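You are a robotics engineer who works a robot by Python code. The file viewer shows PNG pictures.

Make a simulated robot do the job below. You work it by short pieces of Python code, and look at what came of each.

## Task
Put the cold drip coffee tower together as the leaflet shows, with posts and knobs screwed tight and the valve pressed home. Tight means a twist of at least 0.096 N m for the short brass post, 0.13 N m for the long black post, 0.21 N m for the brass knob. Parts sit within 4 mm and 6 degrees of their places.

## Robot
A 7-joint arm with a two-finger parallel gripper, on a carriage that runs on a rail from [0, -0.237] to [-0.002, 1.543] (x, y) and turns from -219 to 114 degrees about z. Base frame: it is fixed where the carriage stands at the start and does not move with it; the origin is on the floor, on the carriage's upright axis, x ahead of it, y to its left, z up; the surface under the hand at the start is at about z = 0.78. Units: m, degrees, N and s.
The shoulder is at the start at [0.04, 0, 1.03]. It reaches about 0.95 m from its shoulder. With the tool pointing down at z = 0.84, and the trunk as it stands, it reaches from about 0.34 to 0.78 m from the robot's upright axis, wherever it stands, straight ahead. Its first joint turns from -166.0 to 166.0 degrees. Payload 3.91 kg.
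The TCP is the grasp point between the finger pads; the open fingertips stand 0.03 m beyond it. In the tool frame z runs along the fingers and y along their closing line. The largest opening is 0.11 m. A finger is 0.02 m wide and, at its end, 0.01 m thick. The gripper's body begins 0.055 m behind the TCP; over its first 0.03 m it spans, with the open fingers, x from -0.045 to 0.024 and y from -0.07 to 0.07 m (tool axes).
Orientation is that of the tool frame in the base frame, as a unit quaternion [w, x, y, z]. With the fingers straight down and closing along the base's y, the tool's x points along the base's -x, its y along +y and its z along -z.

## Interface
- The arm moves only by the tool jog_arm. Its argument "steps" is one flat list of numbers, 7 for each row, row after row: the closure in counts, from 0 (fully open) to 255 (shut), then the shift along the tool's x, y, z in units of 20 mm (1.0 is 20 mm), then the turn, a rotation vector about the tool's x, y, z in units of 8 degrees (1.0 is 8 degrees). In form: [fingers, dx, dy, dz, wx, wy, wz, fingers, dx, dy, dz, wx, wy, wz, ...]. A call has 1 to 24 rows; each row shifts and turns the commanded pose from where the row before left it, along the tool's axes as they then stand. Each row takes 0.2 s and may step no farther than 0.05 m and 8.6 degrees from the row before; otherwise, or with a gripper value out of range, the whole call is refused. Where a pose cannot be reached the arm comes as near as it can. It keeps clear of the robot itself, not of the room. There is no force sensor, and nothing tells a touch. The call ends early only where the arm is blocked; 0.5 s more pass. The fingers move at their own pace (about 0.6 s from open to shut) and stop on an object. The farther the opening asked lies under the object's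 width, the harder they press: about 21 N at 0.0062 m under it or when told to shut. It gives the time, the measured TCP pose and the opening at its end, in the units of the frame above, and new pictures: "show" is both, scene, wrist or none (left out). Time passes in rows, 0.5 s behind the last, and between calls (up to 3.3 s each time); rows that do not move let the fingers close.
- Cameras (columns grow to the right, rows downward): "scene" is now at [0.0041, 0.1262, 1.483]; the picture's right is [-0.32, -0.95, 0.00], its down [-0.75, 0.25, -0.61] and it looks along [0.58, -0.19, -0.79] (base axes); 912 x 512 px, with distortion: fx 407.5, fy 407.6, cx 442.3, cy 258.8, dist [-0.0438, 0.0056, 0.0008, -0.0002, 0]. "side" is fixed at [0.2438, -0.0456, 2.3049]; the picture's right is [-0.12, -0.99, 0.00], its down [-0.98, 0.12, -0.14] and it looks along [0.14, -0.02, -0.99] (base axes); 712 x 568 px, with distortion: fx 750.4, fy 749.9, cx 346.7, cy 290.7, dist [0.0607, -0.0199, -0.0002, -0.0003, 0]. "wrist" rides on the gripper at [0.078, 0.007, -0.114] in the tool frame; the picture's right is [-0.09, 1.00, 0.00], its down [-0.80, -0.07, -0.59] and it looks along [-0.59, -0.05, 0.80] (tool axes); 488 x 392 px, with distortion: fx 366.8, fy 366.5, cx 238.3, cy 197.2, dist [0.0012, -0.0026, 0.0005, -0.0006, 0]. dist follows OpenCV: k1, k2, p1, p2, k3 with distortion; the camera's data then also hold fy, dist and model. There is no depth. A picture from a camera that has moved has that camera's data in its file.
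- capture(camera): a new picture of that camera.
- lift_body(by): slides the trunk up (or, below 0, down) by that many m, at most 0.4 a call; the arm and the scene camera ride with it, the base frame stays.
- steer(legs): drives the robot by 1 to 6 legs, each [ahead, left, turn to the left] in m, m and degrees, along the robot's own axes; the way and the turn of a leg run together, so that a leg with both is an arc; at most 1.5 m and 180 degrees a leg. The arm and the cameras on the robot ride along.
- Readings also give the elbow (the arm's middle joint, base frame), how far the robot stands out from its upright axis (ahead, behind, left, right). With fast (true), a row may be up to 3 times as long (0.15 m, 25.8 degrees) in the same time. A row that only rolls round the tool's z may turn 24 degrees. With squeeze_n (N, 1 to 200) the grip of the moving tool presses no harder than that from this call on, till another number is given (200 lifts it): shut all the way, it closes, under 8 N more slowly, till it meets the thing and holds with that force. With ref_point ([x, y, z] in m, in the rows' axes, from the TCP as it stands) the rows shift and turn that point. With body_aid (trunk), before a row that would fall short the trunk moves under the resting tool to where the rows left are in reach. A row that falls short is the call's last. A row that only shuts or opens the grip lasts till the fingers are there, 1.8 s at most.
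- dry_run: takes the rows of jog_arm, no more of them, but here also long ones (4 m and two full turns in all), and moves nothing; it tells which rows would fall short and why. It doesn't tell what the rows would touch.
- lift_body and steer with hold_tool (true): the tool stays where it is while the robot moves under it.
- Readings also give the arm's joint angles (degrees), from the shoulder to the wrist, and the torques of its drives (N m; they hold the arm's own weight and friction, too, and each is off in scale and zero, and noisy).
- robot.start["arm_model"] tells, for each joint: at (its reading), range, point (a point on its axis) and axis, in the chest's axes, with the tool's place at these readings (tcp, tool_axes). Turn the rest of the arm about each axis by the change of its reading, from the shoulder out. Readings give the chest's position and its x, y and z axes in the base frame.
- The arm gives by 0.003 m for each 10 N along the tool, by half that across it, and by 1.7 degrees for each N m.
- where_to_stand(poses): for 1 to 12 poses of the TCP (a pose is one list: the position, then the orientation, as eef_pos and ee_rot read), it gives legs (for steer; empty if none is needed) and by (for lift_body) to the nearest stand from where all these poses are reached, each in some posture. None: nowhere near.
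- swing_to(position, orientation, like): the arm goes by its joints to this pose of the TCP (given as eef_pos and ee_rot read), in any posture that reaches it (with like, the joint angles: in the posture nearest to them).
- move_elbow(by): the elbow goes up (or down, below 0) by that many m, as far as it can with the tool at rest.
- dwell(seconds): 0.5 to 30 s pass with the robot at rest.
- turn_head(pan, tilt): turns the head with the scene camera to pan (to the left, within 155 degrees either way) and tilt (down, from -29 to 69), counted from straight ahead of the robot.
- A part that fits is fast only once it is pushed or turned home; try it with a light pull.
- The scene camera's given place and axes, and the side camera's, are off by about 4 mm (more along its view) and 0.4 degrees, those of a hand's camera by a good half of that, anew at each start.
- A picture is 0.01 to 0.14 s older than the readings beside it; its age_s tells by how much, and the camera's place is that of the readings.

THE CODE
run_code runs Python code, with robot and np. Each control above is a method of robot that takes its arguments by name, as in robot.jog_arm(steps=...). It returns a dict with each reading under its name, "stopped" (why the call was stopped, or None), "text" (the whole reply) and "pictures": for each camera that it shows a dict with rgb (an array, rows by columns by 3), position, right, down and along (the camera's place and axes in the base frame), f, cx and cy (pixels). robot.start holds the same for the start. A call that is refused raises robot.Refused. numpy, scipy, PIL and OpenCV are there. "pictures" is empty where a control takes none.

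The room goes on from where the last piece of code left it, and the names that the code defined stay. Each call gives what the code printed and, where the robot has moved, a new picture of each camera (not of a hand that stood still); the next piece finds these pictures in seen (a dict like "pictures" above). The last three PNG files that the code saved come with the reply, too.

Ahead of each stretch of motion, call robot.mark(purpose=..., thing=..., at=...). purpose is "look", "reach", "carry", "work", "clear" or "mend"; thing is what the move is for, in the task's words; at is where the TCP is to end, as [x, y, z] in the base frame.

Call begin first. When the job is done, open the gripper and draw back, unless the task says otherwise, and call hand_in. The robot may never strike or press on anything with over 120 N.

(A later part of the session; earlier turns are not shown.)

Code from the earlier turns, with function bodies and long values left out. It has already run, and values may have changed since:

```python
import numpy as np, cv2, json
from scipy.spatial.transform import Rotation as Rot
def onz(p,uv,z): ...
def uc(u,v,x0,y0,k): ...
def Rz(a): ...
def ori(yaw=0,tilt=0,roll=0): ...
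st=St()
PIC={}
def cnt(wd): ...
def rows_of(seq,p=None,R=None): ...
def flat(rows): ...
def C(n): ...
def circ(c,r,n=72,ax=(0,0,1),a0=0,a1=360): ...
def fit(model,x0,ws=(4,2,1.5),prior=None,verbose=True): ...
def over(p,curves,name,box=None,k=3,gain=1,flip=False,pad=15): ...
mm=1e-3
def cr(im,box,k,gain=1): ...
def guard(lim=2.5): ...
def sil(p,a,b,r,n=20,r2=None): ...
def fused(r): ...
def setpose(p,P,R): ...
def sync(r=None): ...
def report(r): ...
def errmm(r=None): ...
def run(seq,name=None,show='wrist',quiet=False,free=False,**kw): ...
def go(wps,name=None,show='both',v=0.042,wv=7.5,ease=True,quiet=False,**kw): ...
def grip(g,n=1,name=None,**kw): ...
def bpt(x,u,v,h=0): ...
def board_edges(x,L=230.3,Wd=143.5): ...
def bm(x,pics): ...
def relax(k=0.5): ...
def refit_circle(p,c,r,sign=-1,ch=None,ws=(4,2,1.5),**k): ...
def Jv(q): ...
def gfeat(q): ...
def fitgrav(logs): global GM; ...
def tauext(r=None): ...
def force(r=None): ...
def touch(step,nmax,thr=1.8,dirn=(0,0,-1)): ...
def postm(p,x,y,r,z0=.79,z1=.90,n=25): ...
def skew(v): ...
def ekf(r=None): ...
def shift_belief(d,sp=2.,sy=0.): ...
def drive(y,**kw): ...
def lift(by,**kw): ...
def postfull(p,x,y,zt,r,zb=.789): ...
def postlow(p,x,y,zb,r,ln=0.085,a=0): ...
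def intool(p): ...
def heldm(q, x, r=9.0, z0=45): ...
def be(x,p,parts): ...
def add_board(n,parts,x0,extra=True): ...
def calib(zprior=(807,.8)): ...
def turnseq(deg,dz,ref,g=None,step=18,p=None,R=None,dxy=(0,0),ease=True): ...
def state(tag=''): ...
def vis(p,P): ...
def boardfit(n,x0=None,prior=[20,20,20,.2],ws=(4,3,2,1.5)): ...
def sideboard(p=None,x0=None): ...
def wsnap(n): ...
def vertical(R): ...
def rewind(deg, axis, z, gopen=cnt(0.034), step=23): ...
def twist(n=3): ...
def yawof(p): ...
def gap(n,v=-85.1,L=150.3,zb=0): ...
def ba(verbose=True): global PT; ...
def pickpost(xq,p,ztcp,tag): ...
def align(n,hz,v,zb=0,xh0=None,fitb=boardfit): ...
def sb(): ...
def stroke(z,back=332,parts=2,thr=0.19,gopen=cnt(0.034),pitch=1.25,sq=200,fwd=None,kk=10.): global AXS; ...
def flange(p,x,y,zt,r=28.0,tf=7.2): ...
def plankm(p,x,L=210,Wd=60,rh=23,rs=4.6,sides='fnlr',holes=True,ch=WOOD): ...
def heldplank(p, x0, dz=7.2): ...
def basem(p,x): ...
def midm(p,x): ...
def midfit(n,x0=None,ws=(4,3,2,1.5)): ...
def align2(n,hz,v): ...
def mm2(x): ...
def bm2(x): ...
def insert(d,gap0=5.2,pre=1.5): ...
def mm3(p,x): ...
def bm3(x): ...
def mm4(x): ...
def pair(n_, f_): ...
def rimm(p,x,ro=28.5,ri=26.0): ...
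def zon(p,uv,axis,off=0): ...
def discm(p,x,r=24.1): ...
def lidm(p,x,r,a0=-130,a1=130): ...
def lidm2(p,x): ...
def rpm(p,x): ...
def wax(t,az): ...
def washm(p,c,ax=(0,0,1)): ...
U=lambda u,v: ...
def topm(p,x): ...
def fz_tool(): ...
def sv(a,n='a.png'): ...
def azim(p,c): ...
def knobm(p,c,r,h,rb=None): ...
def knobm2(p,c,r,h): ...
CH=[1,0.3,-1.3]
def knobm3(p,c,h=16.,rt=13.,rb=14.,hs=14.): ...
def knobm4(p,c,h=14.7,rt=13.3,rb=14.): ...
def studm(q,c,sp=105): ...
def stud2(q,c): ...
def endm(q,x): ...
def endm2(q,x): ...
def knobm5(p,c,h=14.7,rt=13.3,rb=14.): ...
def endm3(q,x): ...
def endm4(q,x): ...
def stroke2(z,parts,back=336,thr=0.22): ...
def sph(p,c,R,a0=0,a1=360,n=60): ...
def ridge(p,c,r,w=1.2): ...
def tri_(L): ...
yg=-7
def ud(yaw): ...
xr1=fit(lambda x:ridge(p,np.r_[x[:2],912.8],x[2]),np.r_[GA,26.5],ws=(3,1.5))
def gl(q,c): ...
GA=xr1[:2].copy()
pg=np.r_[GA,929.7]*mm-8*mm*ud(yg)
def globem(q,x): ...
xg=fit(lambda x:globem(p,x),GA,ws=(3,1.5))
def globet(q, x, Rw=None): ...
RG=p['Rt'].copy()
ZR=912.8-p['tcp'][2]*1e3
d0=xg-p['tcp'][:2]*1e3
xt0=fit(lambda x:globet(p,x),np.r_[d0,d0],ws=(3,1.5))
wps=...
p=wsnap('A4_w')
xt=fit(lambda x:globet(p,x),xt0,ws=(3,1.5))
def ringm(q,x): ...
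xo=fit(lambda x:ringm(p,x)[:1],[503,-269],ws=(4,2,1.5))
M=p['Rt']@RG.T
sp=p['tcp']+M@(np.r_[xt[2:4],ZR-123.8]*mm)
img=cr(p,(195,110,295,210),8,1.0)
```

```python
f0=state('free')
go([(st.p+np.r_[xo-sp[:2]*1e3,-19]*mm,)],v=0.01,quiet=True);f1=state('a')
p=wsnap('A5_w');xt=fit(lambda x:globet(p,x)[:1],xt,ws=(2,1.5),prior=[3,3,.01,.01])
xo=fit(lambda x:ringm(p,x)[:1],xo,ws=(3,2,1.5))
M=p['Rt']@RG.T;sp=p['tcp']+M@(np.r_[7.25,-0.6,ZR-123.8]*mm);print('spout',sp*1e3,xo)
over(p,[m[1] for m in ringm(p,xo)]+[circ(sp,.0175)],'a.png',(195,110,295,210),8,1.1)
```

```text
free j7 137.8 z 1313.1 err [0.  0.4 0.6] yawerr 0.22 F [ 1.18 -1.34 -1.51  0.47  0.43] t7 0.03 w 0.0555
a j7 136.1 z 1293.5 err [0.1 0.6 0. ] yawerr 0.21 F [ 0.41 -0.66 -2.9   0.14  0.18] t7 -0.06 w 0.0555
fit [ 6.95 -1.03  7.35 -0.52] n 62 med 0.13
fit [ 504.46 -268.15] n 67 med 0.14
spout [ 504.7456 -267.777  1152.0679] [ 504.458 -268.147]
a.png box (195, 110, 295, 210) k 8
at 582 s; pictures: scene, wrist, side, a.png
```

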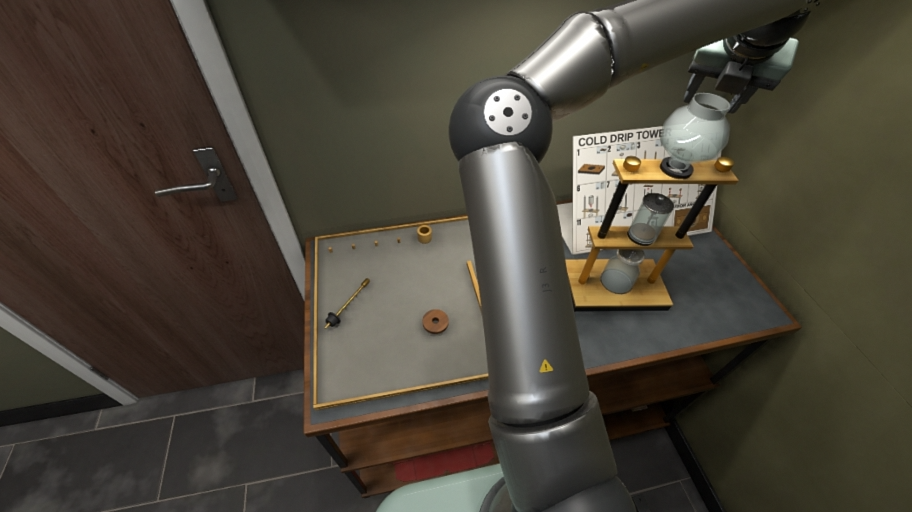

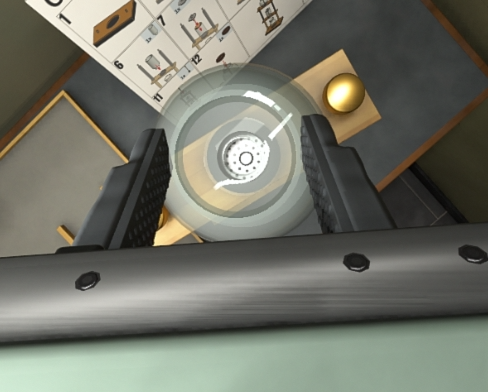

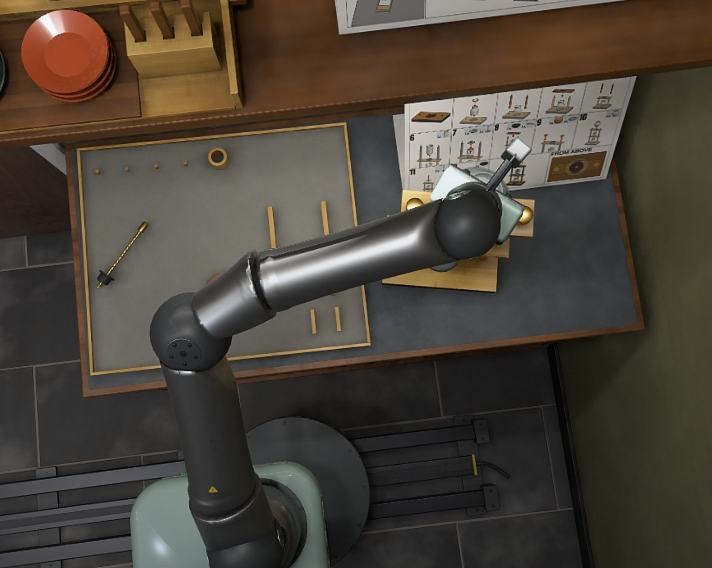

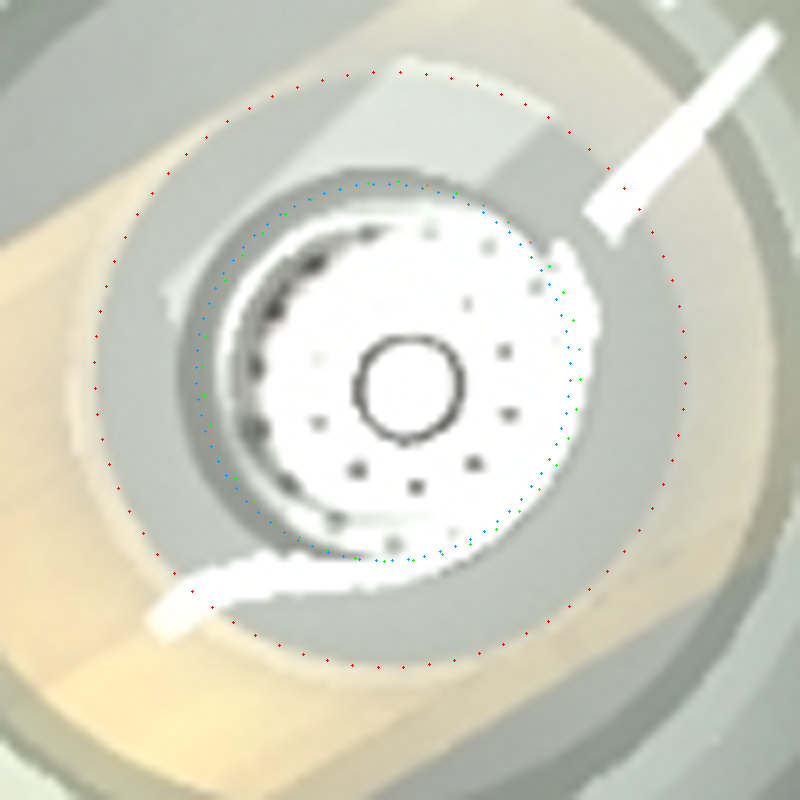

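```python
b=st.p+np.r_[-0.3,-0.35,0]*mm
go([(b+[0,0,-.007],)],v=0.004,quiet=True);f=state('in')
if f[2]<0.3:
    go([(np.r_[b[:2],1.2775],)],v=0.005,quiet=True);f=state('in2')
    if f[2]<0.5: print(touch(1.3,7,thr=1.0))
p=wsnap('A6_w');xt=fit(lambda x:globet(p,x)[:1],xt,ws=(2,1.5),prior=[3,3,.01,.01])
sc=robot.capture(camera='scene')['pictures']['scene'];sv(cr(sc,(640,85,750,195),8,1.0),'a.png');print(p['tcp'])
```

```text
in j7 135.6 z 1287.4 err [ 1.  -0.3  0.9] yawerr 0.24 F [-0.75  1.43 -2.13 -0.15  0.03] t7 -0.09 w 0.0555
in2 j7 134.6 z 1277.8 err [ 0.9 -0.2  0.3] yawerr 0.15 F [-1.14  0.52 -2.62 -0.05 -0.19] t7 -0.1 w 0.0555
  z cmd 1276.2 err [1.2 0.7 0.8] F [ 0.79 -0.92 -1.72  0.36  0.37  0.1 ]
  z cmd 1274.9 err [ 0.9 -0.   0. ] F [-0.16  0.07 -1.75  0.14  0.15  0.01]
  z cmd 1273.6 err [0.3 0.4 0.8] F [-0.03  1.56 -0.66 -0.03  0.26 -0.09]
  z cmd 1272.3 err [ 1.   0.5 -0.2] F [ 1.31 -0.99 -2.35  0.21  0.24  0.01]
  z cmd 1271.0 err [-0.1  0.2  0.6] F [-0.18 -0.21 -1.42  0.18  0.14  0.11]
  z cmd 1269.7 err [0.7 0.2 1.3] F [-0.32  1.61 -1.61 -0.05  0.2  -0.11]
  z cmd 1268.4 err [-0.3  0.3  0.9] F [ 0.34 -1.2   0.08  0.35  0.17  0.1 ]
False
fit [ 6.96 -1.04  7.35 -0.52] n 63 med 0.13
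[ 0.4975 -0.2641  1.2695]
at 588 s; pictures: scene, wrist, side, a.png
```

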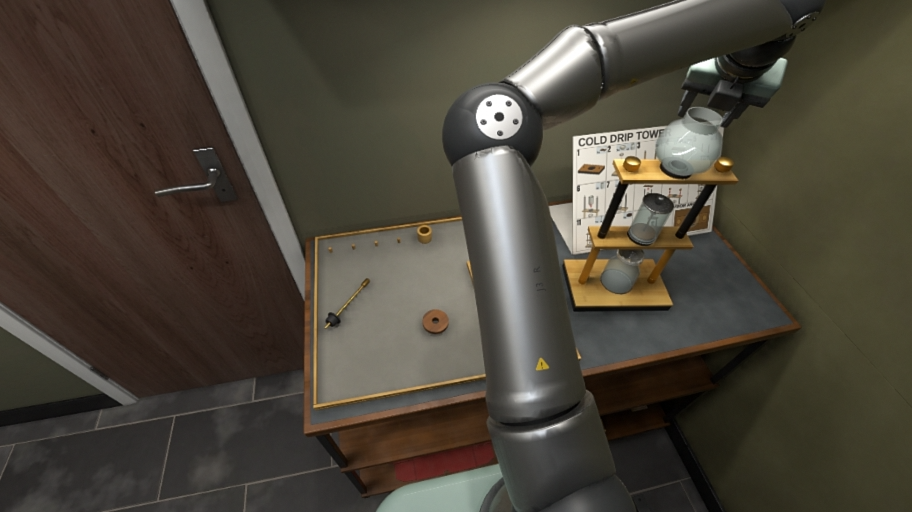

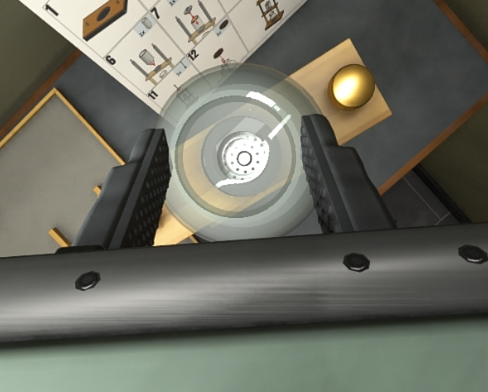

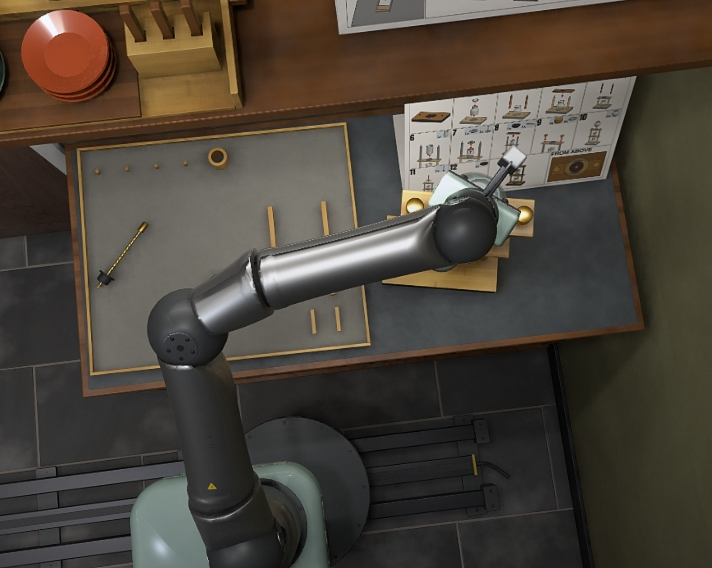

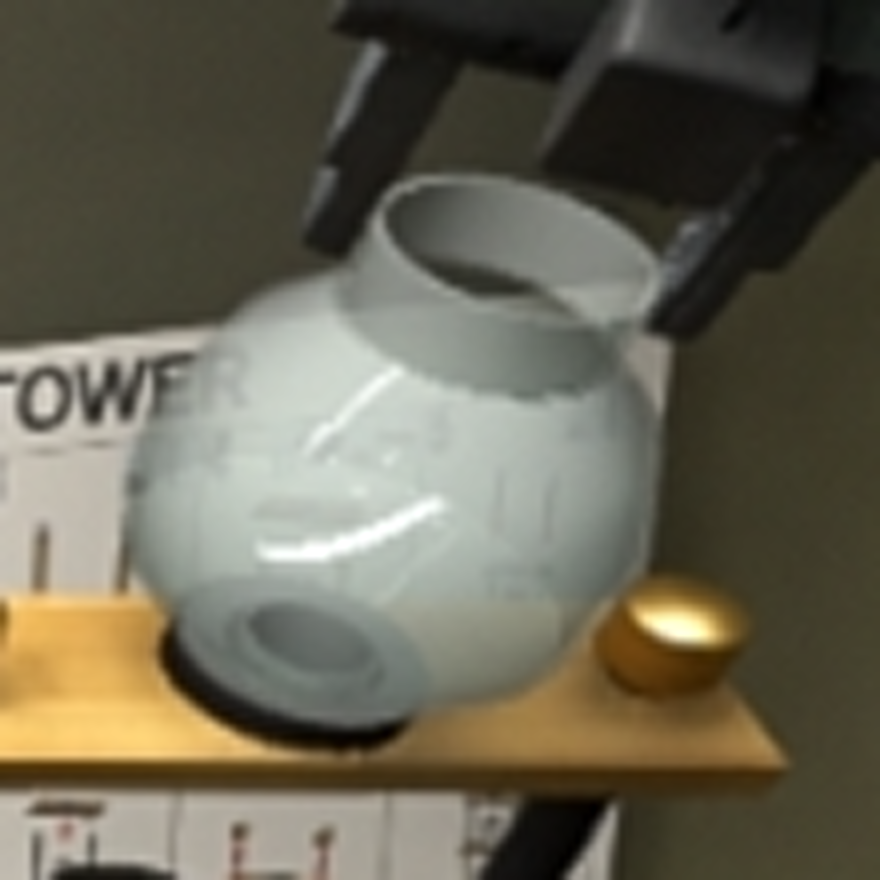

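```python
print(touch(1.3,3,thr=1.3))
p=wsnap('A7_w');xt=fit(lambda x:globet(p,x)[:1],xt,ws=(2,1.5),prior=[3,3,.01,.01]);print(p['tcp'])
```

```text
z cmd 1267.1 err [-0.2  0.8  2. ] F [ 0.98 -0.59  2.38  0.23  0.3   0.05]
True
fit [ 6.96 -1.04  7.35 -0.52] n 63 med 0.13
[ 0.4975 -0.2637  1.2693]
at 588 s; pictures: scene, wrist, side
```

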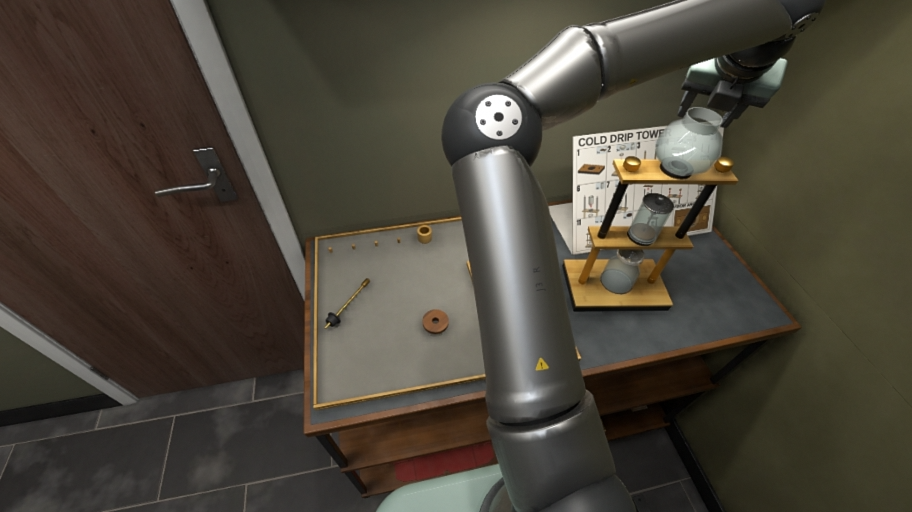

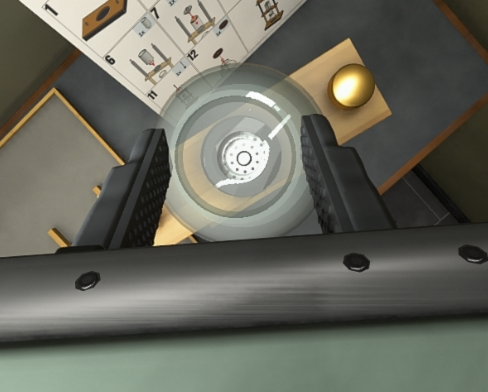

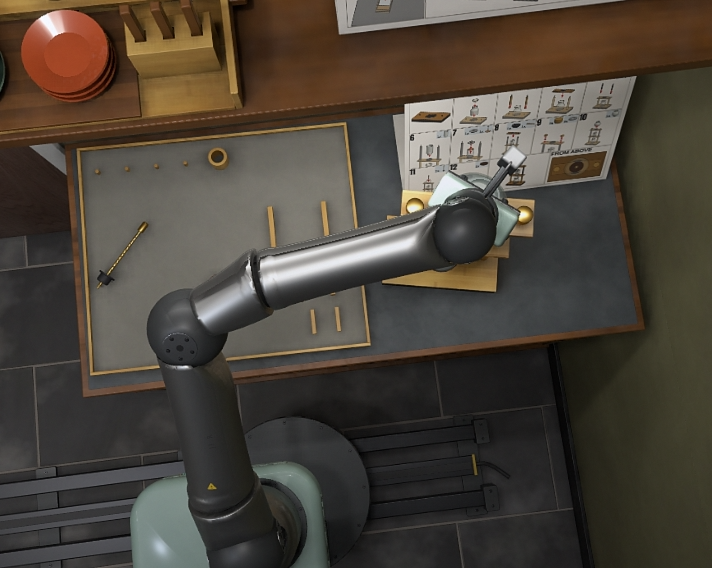

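```python
robot.mark(purpose='clear',thing='globe',at=[0.49,-0.258,1.305])
run([(st.p+[0,0,.001],st.R,cnt(0.074))],quiet=True,squeeze_n=200)
go([(st.p+np.r_[-0.003,0.002,0.034],None,None,0.017)],quiet=True);ekf()
p=wsnap('A8_w')
xg=fit(lambda x:[(p,circ(np.r_[x[:2],1251.6]*mm,.025,60),0),(p,circ(np.r_[x[2:],1145]*mm,.0177,30),0),(p,circ(np.r_[x[2:],1145]*mm,.0128,30),0)],[504.5,-268,504.5,-268],ws=(3,1.5))
xo=fit(lambda x:ringm(p,x)[:1],xo,ws=(3,2,1.5))
over(p,[circ(np.r_[xg[:2],1251.6]*mm,.025,60),circ(np.r_[xg[2:],1145]*mm,.0177,30)],'a.png',(150,60,330,240),5,1.0)
sc=robot.capture(camera='scene')['pictures']['scene'];sd=robot.capture(camera='side')['pictures']['side']
PIC['A8_s']=sc;PIC['A8_d']=sd
sv(cr(sc,(315,270,380,335),14,1.3),'b.png');sv(cr(sd,(85,215,165,295),12,1.4),'c.png')
```

```text
fit [ 504.09 -269.54  504.62 -269.41] n 98 med 0.19
fit [ 505.27 -269.04] n 66 med 0.16
a.png box (150, 60, 330, 240) k 5
at 591 s; pictures: scene, wrist, side, a.png, b.png, c.png
```

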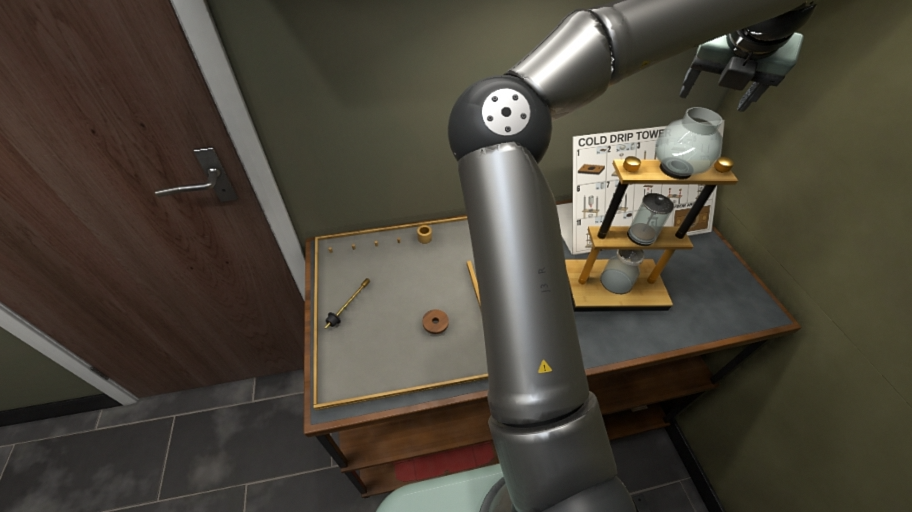

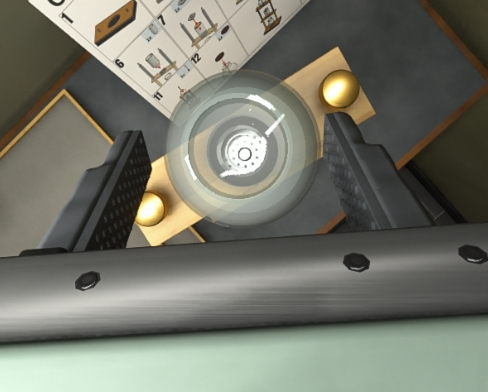

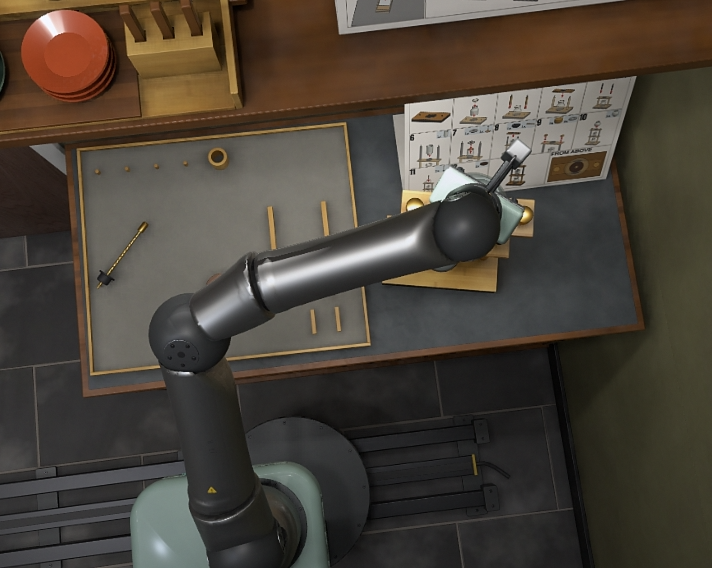

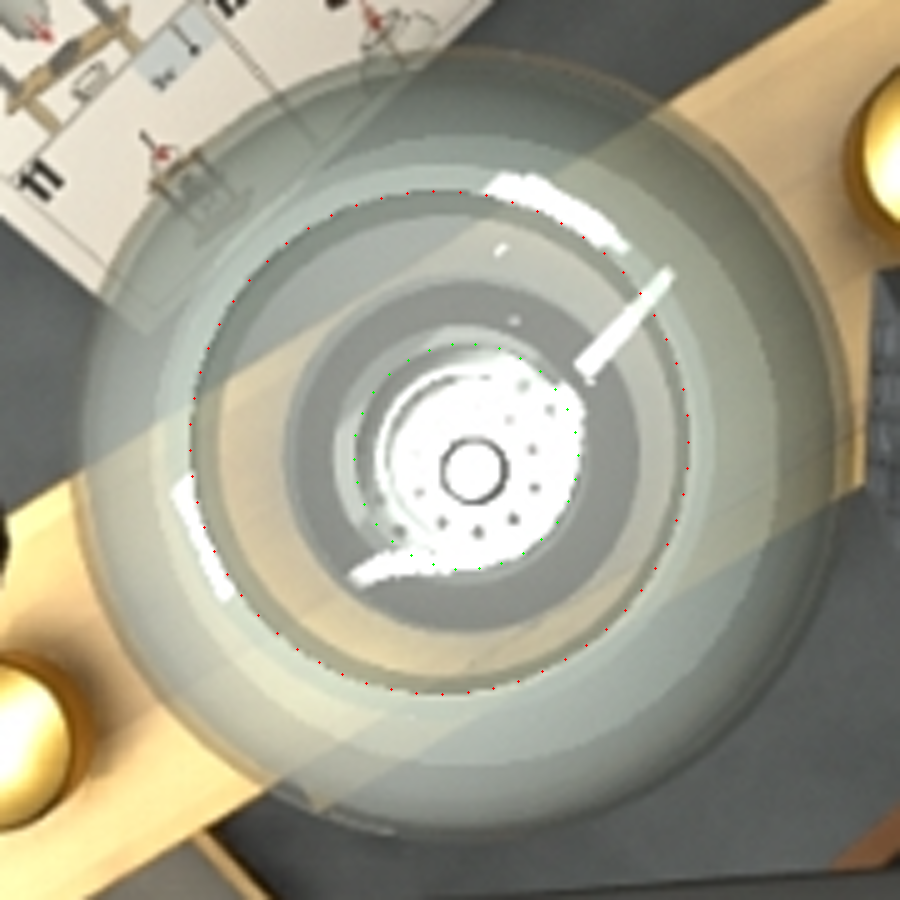

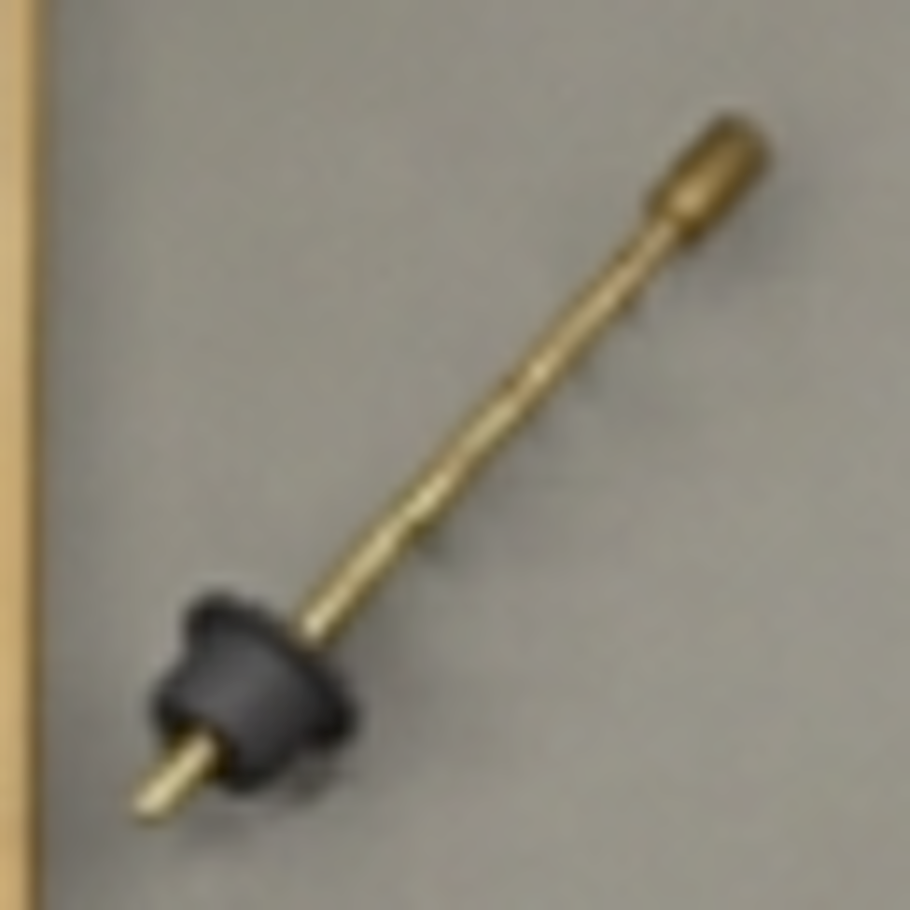

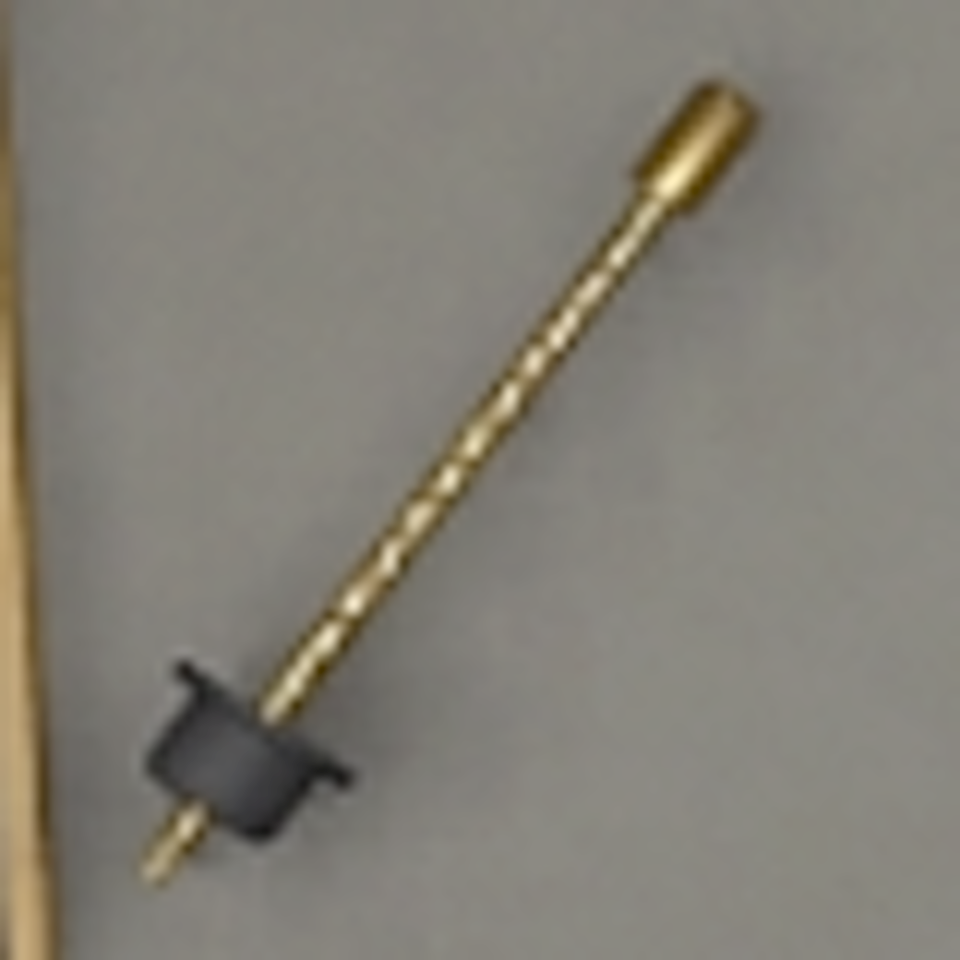

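```python
s_,d_=C('A8_s'),C('A8_d')
S=lambda u,v:uc(u,v,315,270,14);D=lambda u,v:uc(u,v,85,215,12)
pts={'top':((742,138),(737,95)),'kin':((675,222),(660,198)),'fl':((280,662),(268,718)),'se':((203,742),(200,806)),'tip':((148,812),(148,880))}
V={k:tri_([(s_,S(*a)),(d_,D(*b))])*1e3 for k,(a,b) in pts.items()}
for k,(a,b) in pts.items(): print(k,V[k].round(1),(onz(d_,D(*b),V[k][2]*mm)*1e3).round(1))
zs={'top':796,'kin':797,'fl':806,'se':807.5,'tip':809}
V={k:onz(d_,D(*b),zs[k]*mm)*1e3 for k,(a,b) in pts.items()}
for k in V: print(k,V[k].round(1),np.linalg.norm(V[k]-V['top']).round(1),(onz(s_,S(*pts[k][0]),zs[k]*mm)*1e3).round(1))
ax=V['tip']-V['top'];print(np.degrees(np.arctan2(ax[1],ax[0])))
print('flange',np.linalg.norm(onz(d_,D(178,664),.806)-onz(d_,D(354,782),.806)),'stopper',np.linalg.norm(onz(d_,D(146,765),.807)-onz(d_,D(265,845),.807)),'knob',np.linalg.norm(onz(d_,D(670,125),.796)-onz(d_,D(730,165),.796)))
```

```text
top [639.7 320.6 796.9] [639.5 320.  796.9]
kin [622.6 333.9 798.7] [622.6 333.9 798.7]
fl [538.5 402.3 810.2] [538.5 402.4 810.2]
se [524.8 414.3 811.7] [524.7 414.1 811.7]
tip [513.1 423.2 812.5] [513.1 423.2 812.5]
top [639.7 320.2 796. ] 0.0 [640.7 321.2 796. ]
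kin [623.  334.3 797. ] 21.9 [624.  334.1 797. ]
fl [539.4 403.6 806. ] 130.9 [541.3 403.  806. ]
se [525.5 415.4 807.5] 149.1 [527.6 415.3 807.5]
tip [513.7 424.3 809. ] 163.9 [515.4 424.  809. ]
140.43865886929768
flange 0.0360110328622215 stopper 0.02431747816630516 knob 0.012462978649893203
at 591 s; pictures: none, as the robot has not moved
```

```python
yv=140.4-180
vt=np.array([0.6397,0.3202,0.7952]);va=np.array([np.cos(np.radians(140.4))*np.cos(np.radians(4.9)),np.sin(np.radians(140.4))*np.cos(np.radians(4.9)),np.sin(np.radians(4.9))])
Rv=ori(yv,-4.9,0);print(Rv[:,0],va)
gp=vt+va*0.0085;pv=gp-Rv[:,2]*0.0252;print(pv)
GB=np.array([0.5043,-0.2688])
def tp(z,yaw=-38): return np.r_[GB,z]-0.0252*ud(yaw)
w1=[(np.array([0.495,-0.12,1.295]),ori(-38,22,180)@Rz(-35),None),(np.array([0.56,0.12,1.13]),ori(-39,8,180)@Rz(-115),cnt(0.04)),(pv+[0,0,0.13],Rv,cnt(0.032)),(pv+[0,0,0.055],Rv,None,0.03)]
w2=[(pv,Rv),(pv+[0,0,.05],Rv),(np.array([0.61,0.26,1.0]),ori(-30,35,0)),(np.array([0.56,0.13,1.2]),ori(-25,80,0)),(np.array([0.49,-0.08,1.42]),ori(-30,90,0)),(tp(1.43),ori(-38,90,0)),(tp(1.27),ori(-38,90,0))]
r=robot.dry_run(steps=flat(rows_of([(np.array(w[0]),w[1],st.g) for w in w1+w2])));print(r['text'])
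q=np.array(st.last['joint angles'])
```

```text
[-0.7677  0.6351  0.0854] [-0.7677  0.6351  0.0854]
[0.6348 0.3242 0.821 ]
every row is in reach
at 591 s; pictures: scene, wrist, side
```

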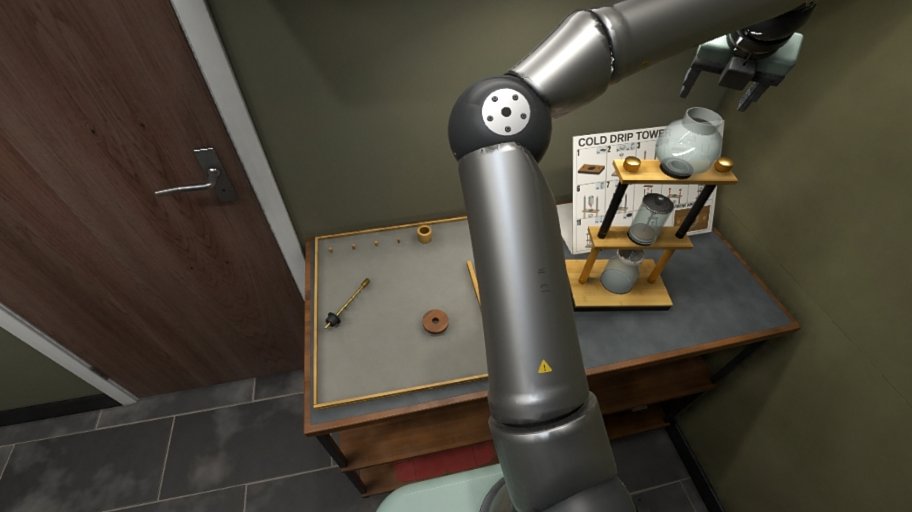

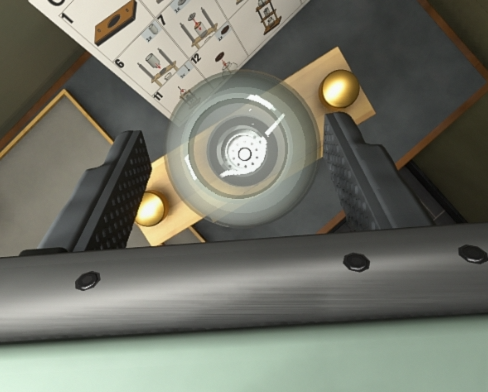

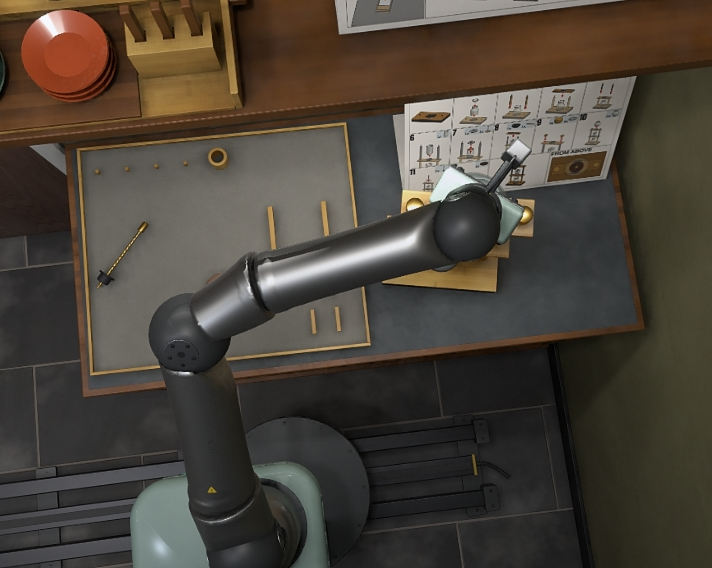

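```python
robot.mark(purpose='reach',thing='valve',at=list(np.round(pv,3)))
go(w1,wv=12,fast=True);ekf();p=wsnap('B2_w')
def valvem(q,t,a,L=70):
    t=np.array(t);s1=sil(q,t+a*.003,t+a*.020,.0062,12);s2=sil(q,t+a*.026,t+a*L*mm,.003,20)
    return [(q,s1[0],0,CH),(q,s1[1],0,CH),(q,s2[0],0,CH),(q,s2[1],0,CH)]
over(p,[m[1] for m in valvem(p,vt,va)]+[circ(vt,.0062,20,ax=va),circ(vt+va*.022,.0062,20,ax=va)],'a.png',(170,0,310,140),6,1.3)
```

```text
t 595.4 pos [635.2 323.  876.9] err [ 0.3 -1.3  0.8] rot [ 0.07 -0.16  0.1 ] w 0.0312 q [-47.3, 76.4, -60.8, 73.6, 69.0, 71.6, 20.8] tau [0.33, -22.39, -6.85, -4.19, 0.1, 0.04, -0.06]
a.png box (170, 0, 310, 140) k 6
at 595 s; pictures: scene, wrist, side, a.png
```

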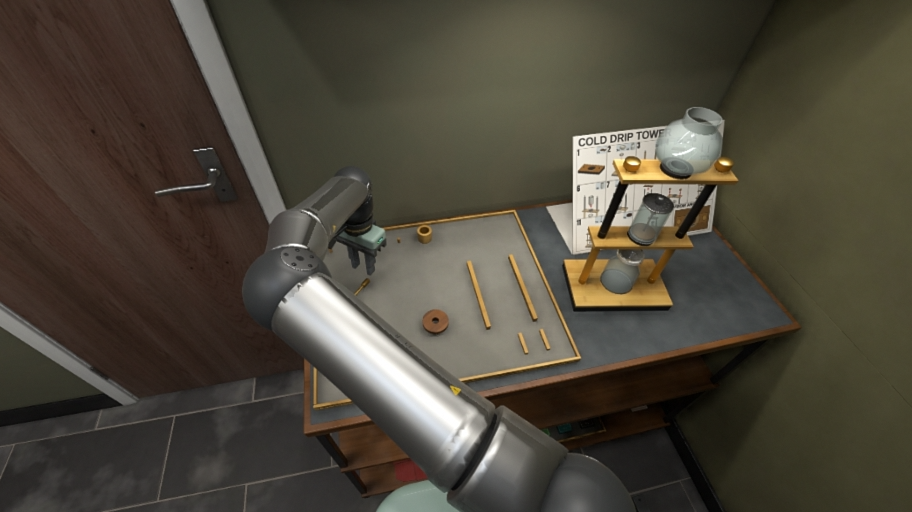

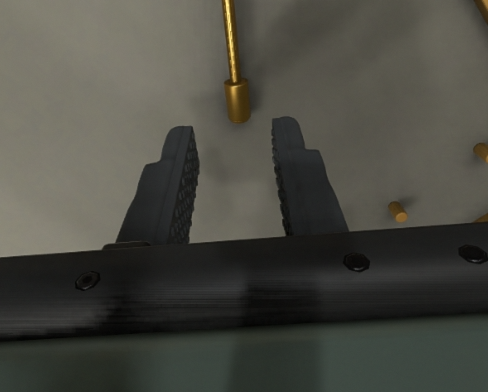

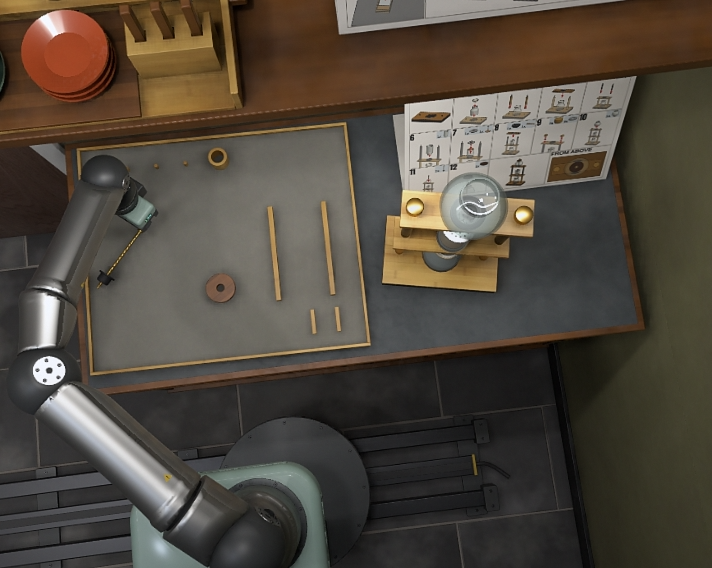

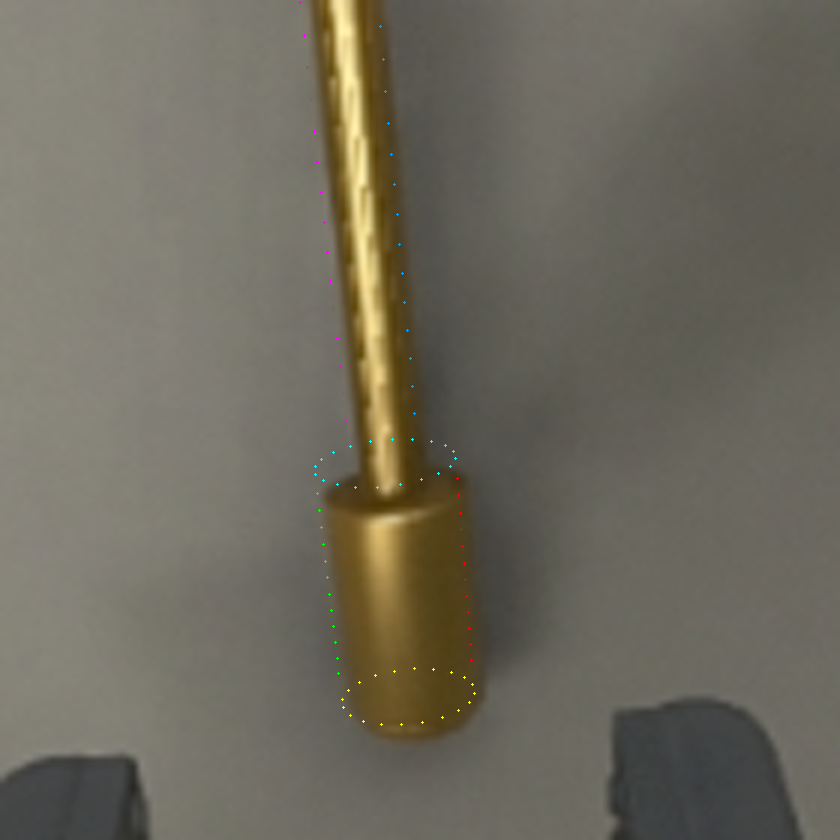

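```python
def vax(yaw,sl=4.9): return np.array([np.cos(np.radians(yaw))*np.cos(np.radians(sl)),np.sin(np.radians(yaw))*np.cos(np.radians(sl)),np.sin(np.radians(sl))])
nrm=ud(140.4+90)
xv=fit(lambda x:valvem(p,vt+nrm*x[0]*mm-va*1.3*mm,vax(x[1])),[0,140.4],ws=(3,2,1.5))
vt2=vt+nrm*xv[0]*mm-va*1.3*mm;va2=vax(xv[1]);Rv=ori(xv[1]-180,-4.9,0)
pv=vt2+va2*0.0088-Rv[:,2]*0.0255;print(pv,p['tcp'],st.p)
go([(pv+[0,0,.02],Rv,cnt(0.028),0.02),(pv,None,None,0.01)],quiet=True);state('a');guard()
p=wsnap('B3_w')
xv2=fit(lambda x:valvem(p,vt2+nrm*x[0]*mm,vax(x[1]),55),[0,xv[1]],ws=(3,2,1.5))
t3=vt2+nrm*xv2[0]*mm;print(p['Rt'].T@(t3-p['tcp'])*1e3,p['Rt'].T@vax(xv2[1]))
over(p,[m[1] for m in valvem(p,t3,vax(xv2[1]),55)]+[circ(t3,.0062,20,ax=va),circ(t3+va*.0208,.0062,20,ax=va)],'a.png',(150,0,330,190),5,1.5)
```

```text
fit [ -0.85 141.1 ] n 39 med 0.13
[0.6361 0.3242 0.8212] [0.6353 0.3225 0.8764] [0.6351 0.3235 0.8765]
a j7 20.4 z 821.5 err [-0.6 -0.1  0.2] yawerr 0.02 F [-0.01 -0.29 -1.06 -0.01  0.03] t7 -0.04 w 0.0285
fit [ -0.74 139.88] n 64 med 0.32
[-9.681   0.3727 25.2929] [0.9998 0.0216 0.001 ]
a.png box (150, 0, 330, 190) k 5
at 597 s; pictures: scene, wrist, side, a.png
```

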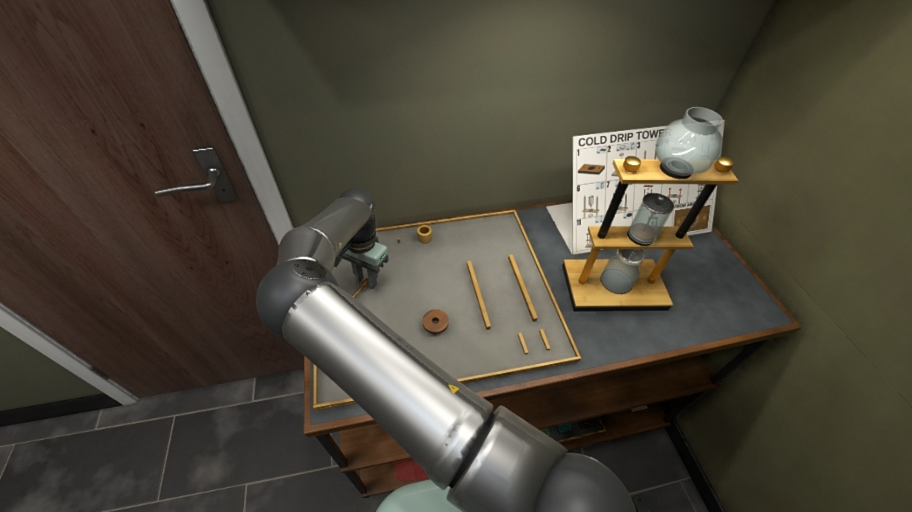

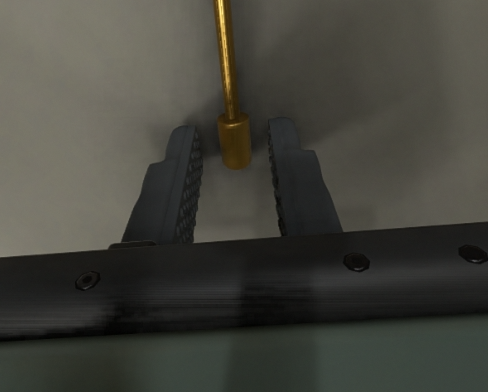

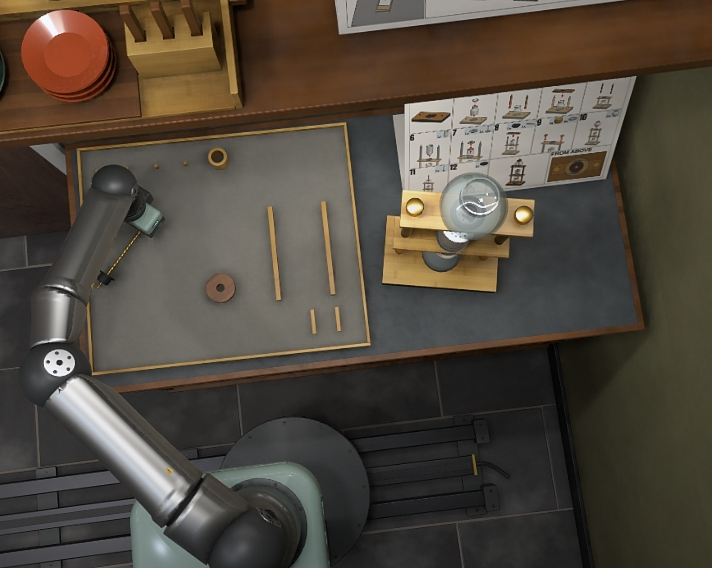

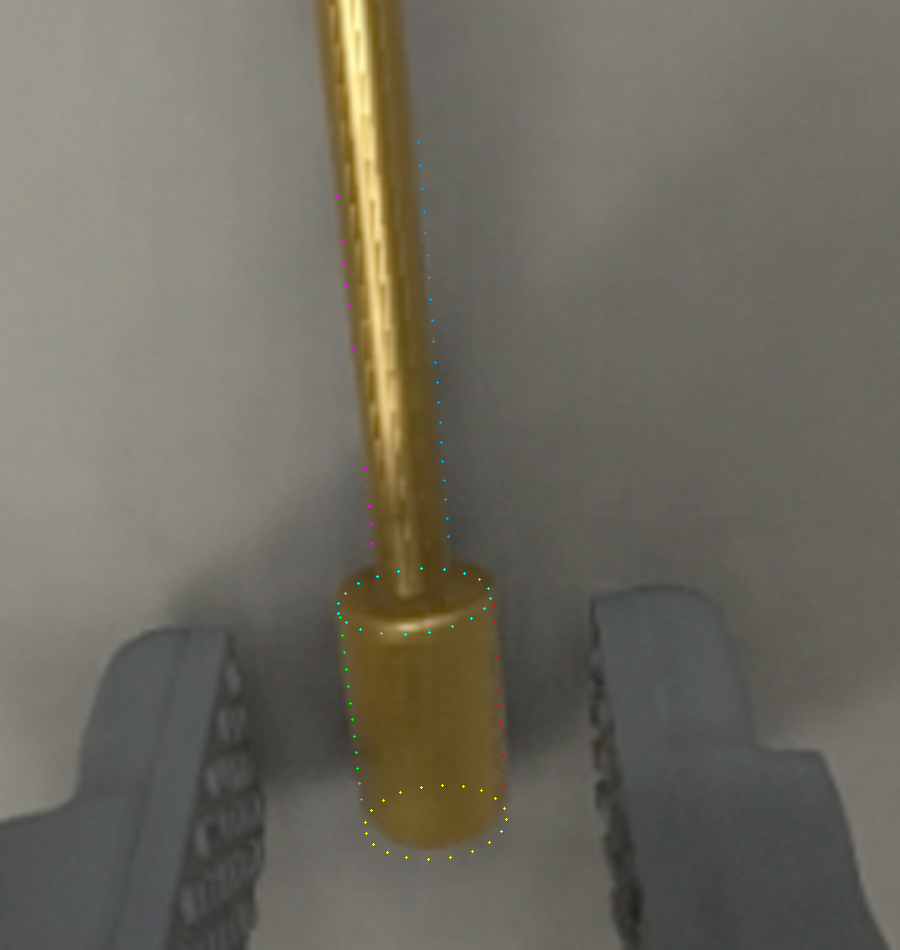

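```python
run([(st.p+st.R@np.array([0,0.5,0.3])*mm,st.R,255)],quiet=True,squeeze_n=200);state('shut')
assert 0.010<st.last['width']<0.014
p0=wsnap('B4_w')
def valvet(q,x,L=62,rk=6.3,rr=2.85):
    # x: top x,y,z in tool (mm), yaw, pitch (deg)
    t=q['tcp']+q['Rt']@(np.array(x[:3])*mm);a=q['Rt']@np.array([1,np.radians(x[3]),np.radians(x[4])]);a/=np.linalg.norm(a)
    s2=sil(q,t+a*.026,t+a*L*mm,rr*mm,30)
    return [(q,s2[0],0,CH),(q,s2[1],0,CH)]
v0=fit(lambda x:valvet(p0,[-9.3,x[0],25,x[1],0],rr=x[2]),[0,0,2.85],ws=(3,2,1.5))
robot.mark(purpose='carry',thing='valve',at=list(np.round(tp(1.27),3)))
go([(st.p+[0,0,.045],None,None,0.02)],quiet=True);state('up')
p=wsnap('B5_w')
v1=fit(lambda x:valvet(p,[-9.3,x[0],25,x[1],0],rr=x[2]),v0,ws=(3,2,1.5))
sv(np.hstack([cr(p0,(190,0,280,190),5,1.5),cr(p,(190,0,280,190),5,1.5)]),'a.png')
```

```text
shut j7 20.4 z 821.6 err [-0.9 -0.6  0.6] yawerr 0.02 F [ 0.35 -0.25 -0.39  0.05 -0.06] t7 -0.1 w 0.0119
fit [0.01 0.6  2.76] n 56 med 0.12
up j7 20.6 z 864.9 err [ 0.8  0.4 -1.1] yawerr 0.07 F [ 0.34  0.22 -1.12 -0.01 -0.09] t7 0.0 w 0.0119
fit [0.09 0.35 2.72] n 59 med 0.13
at 598 s; pictures: scene, wrist, side, a.png
```

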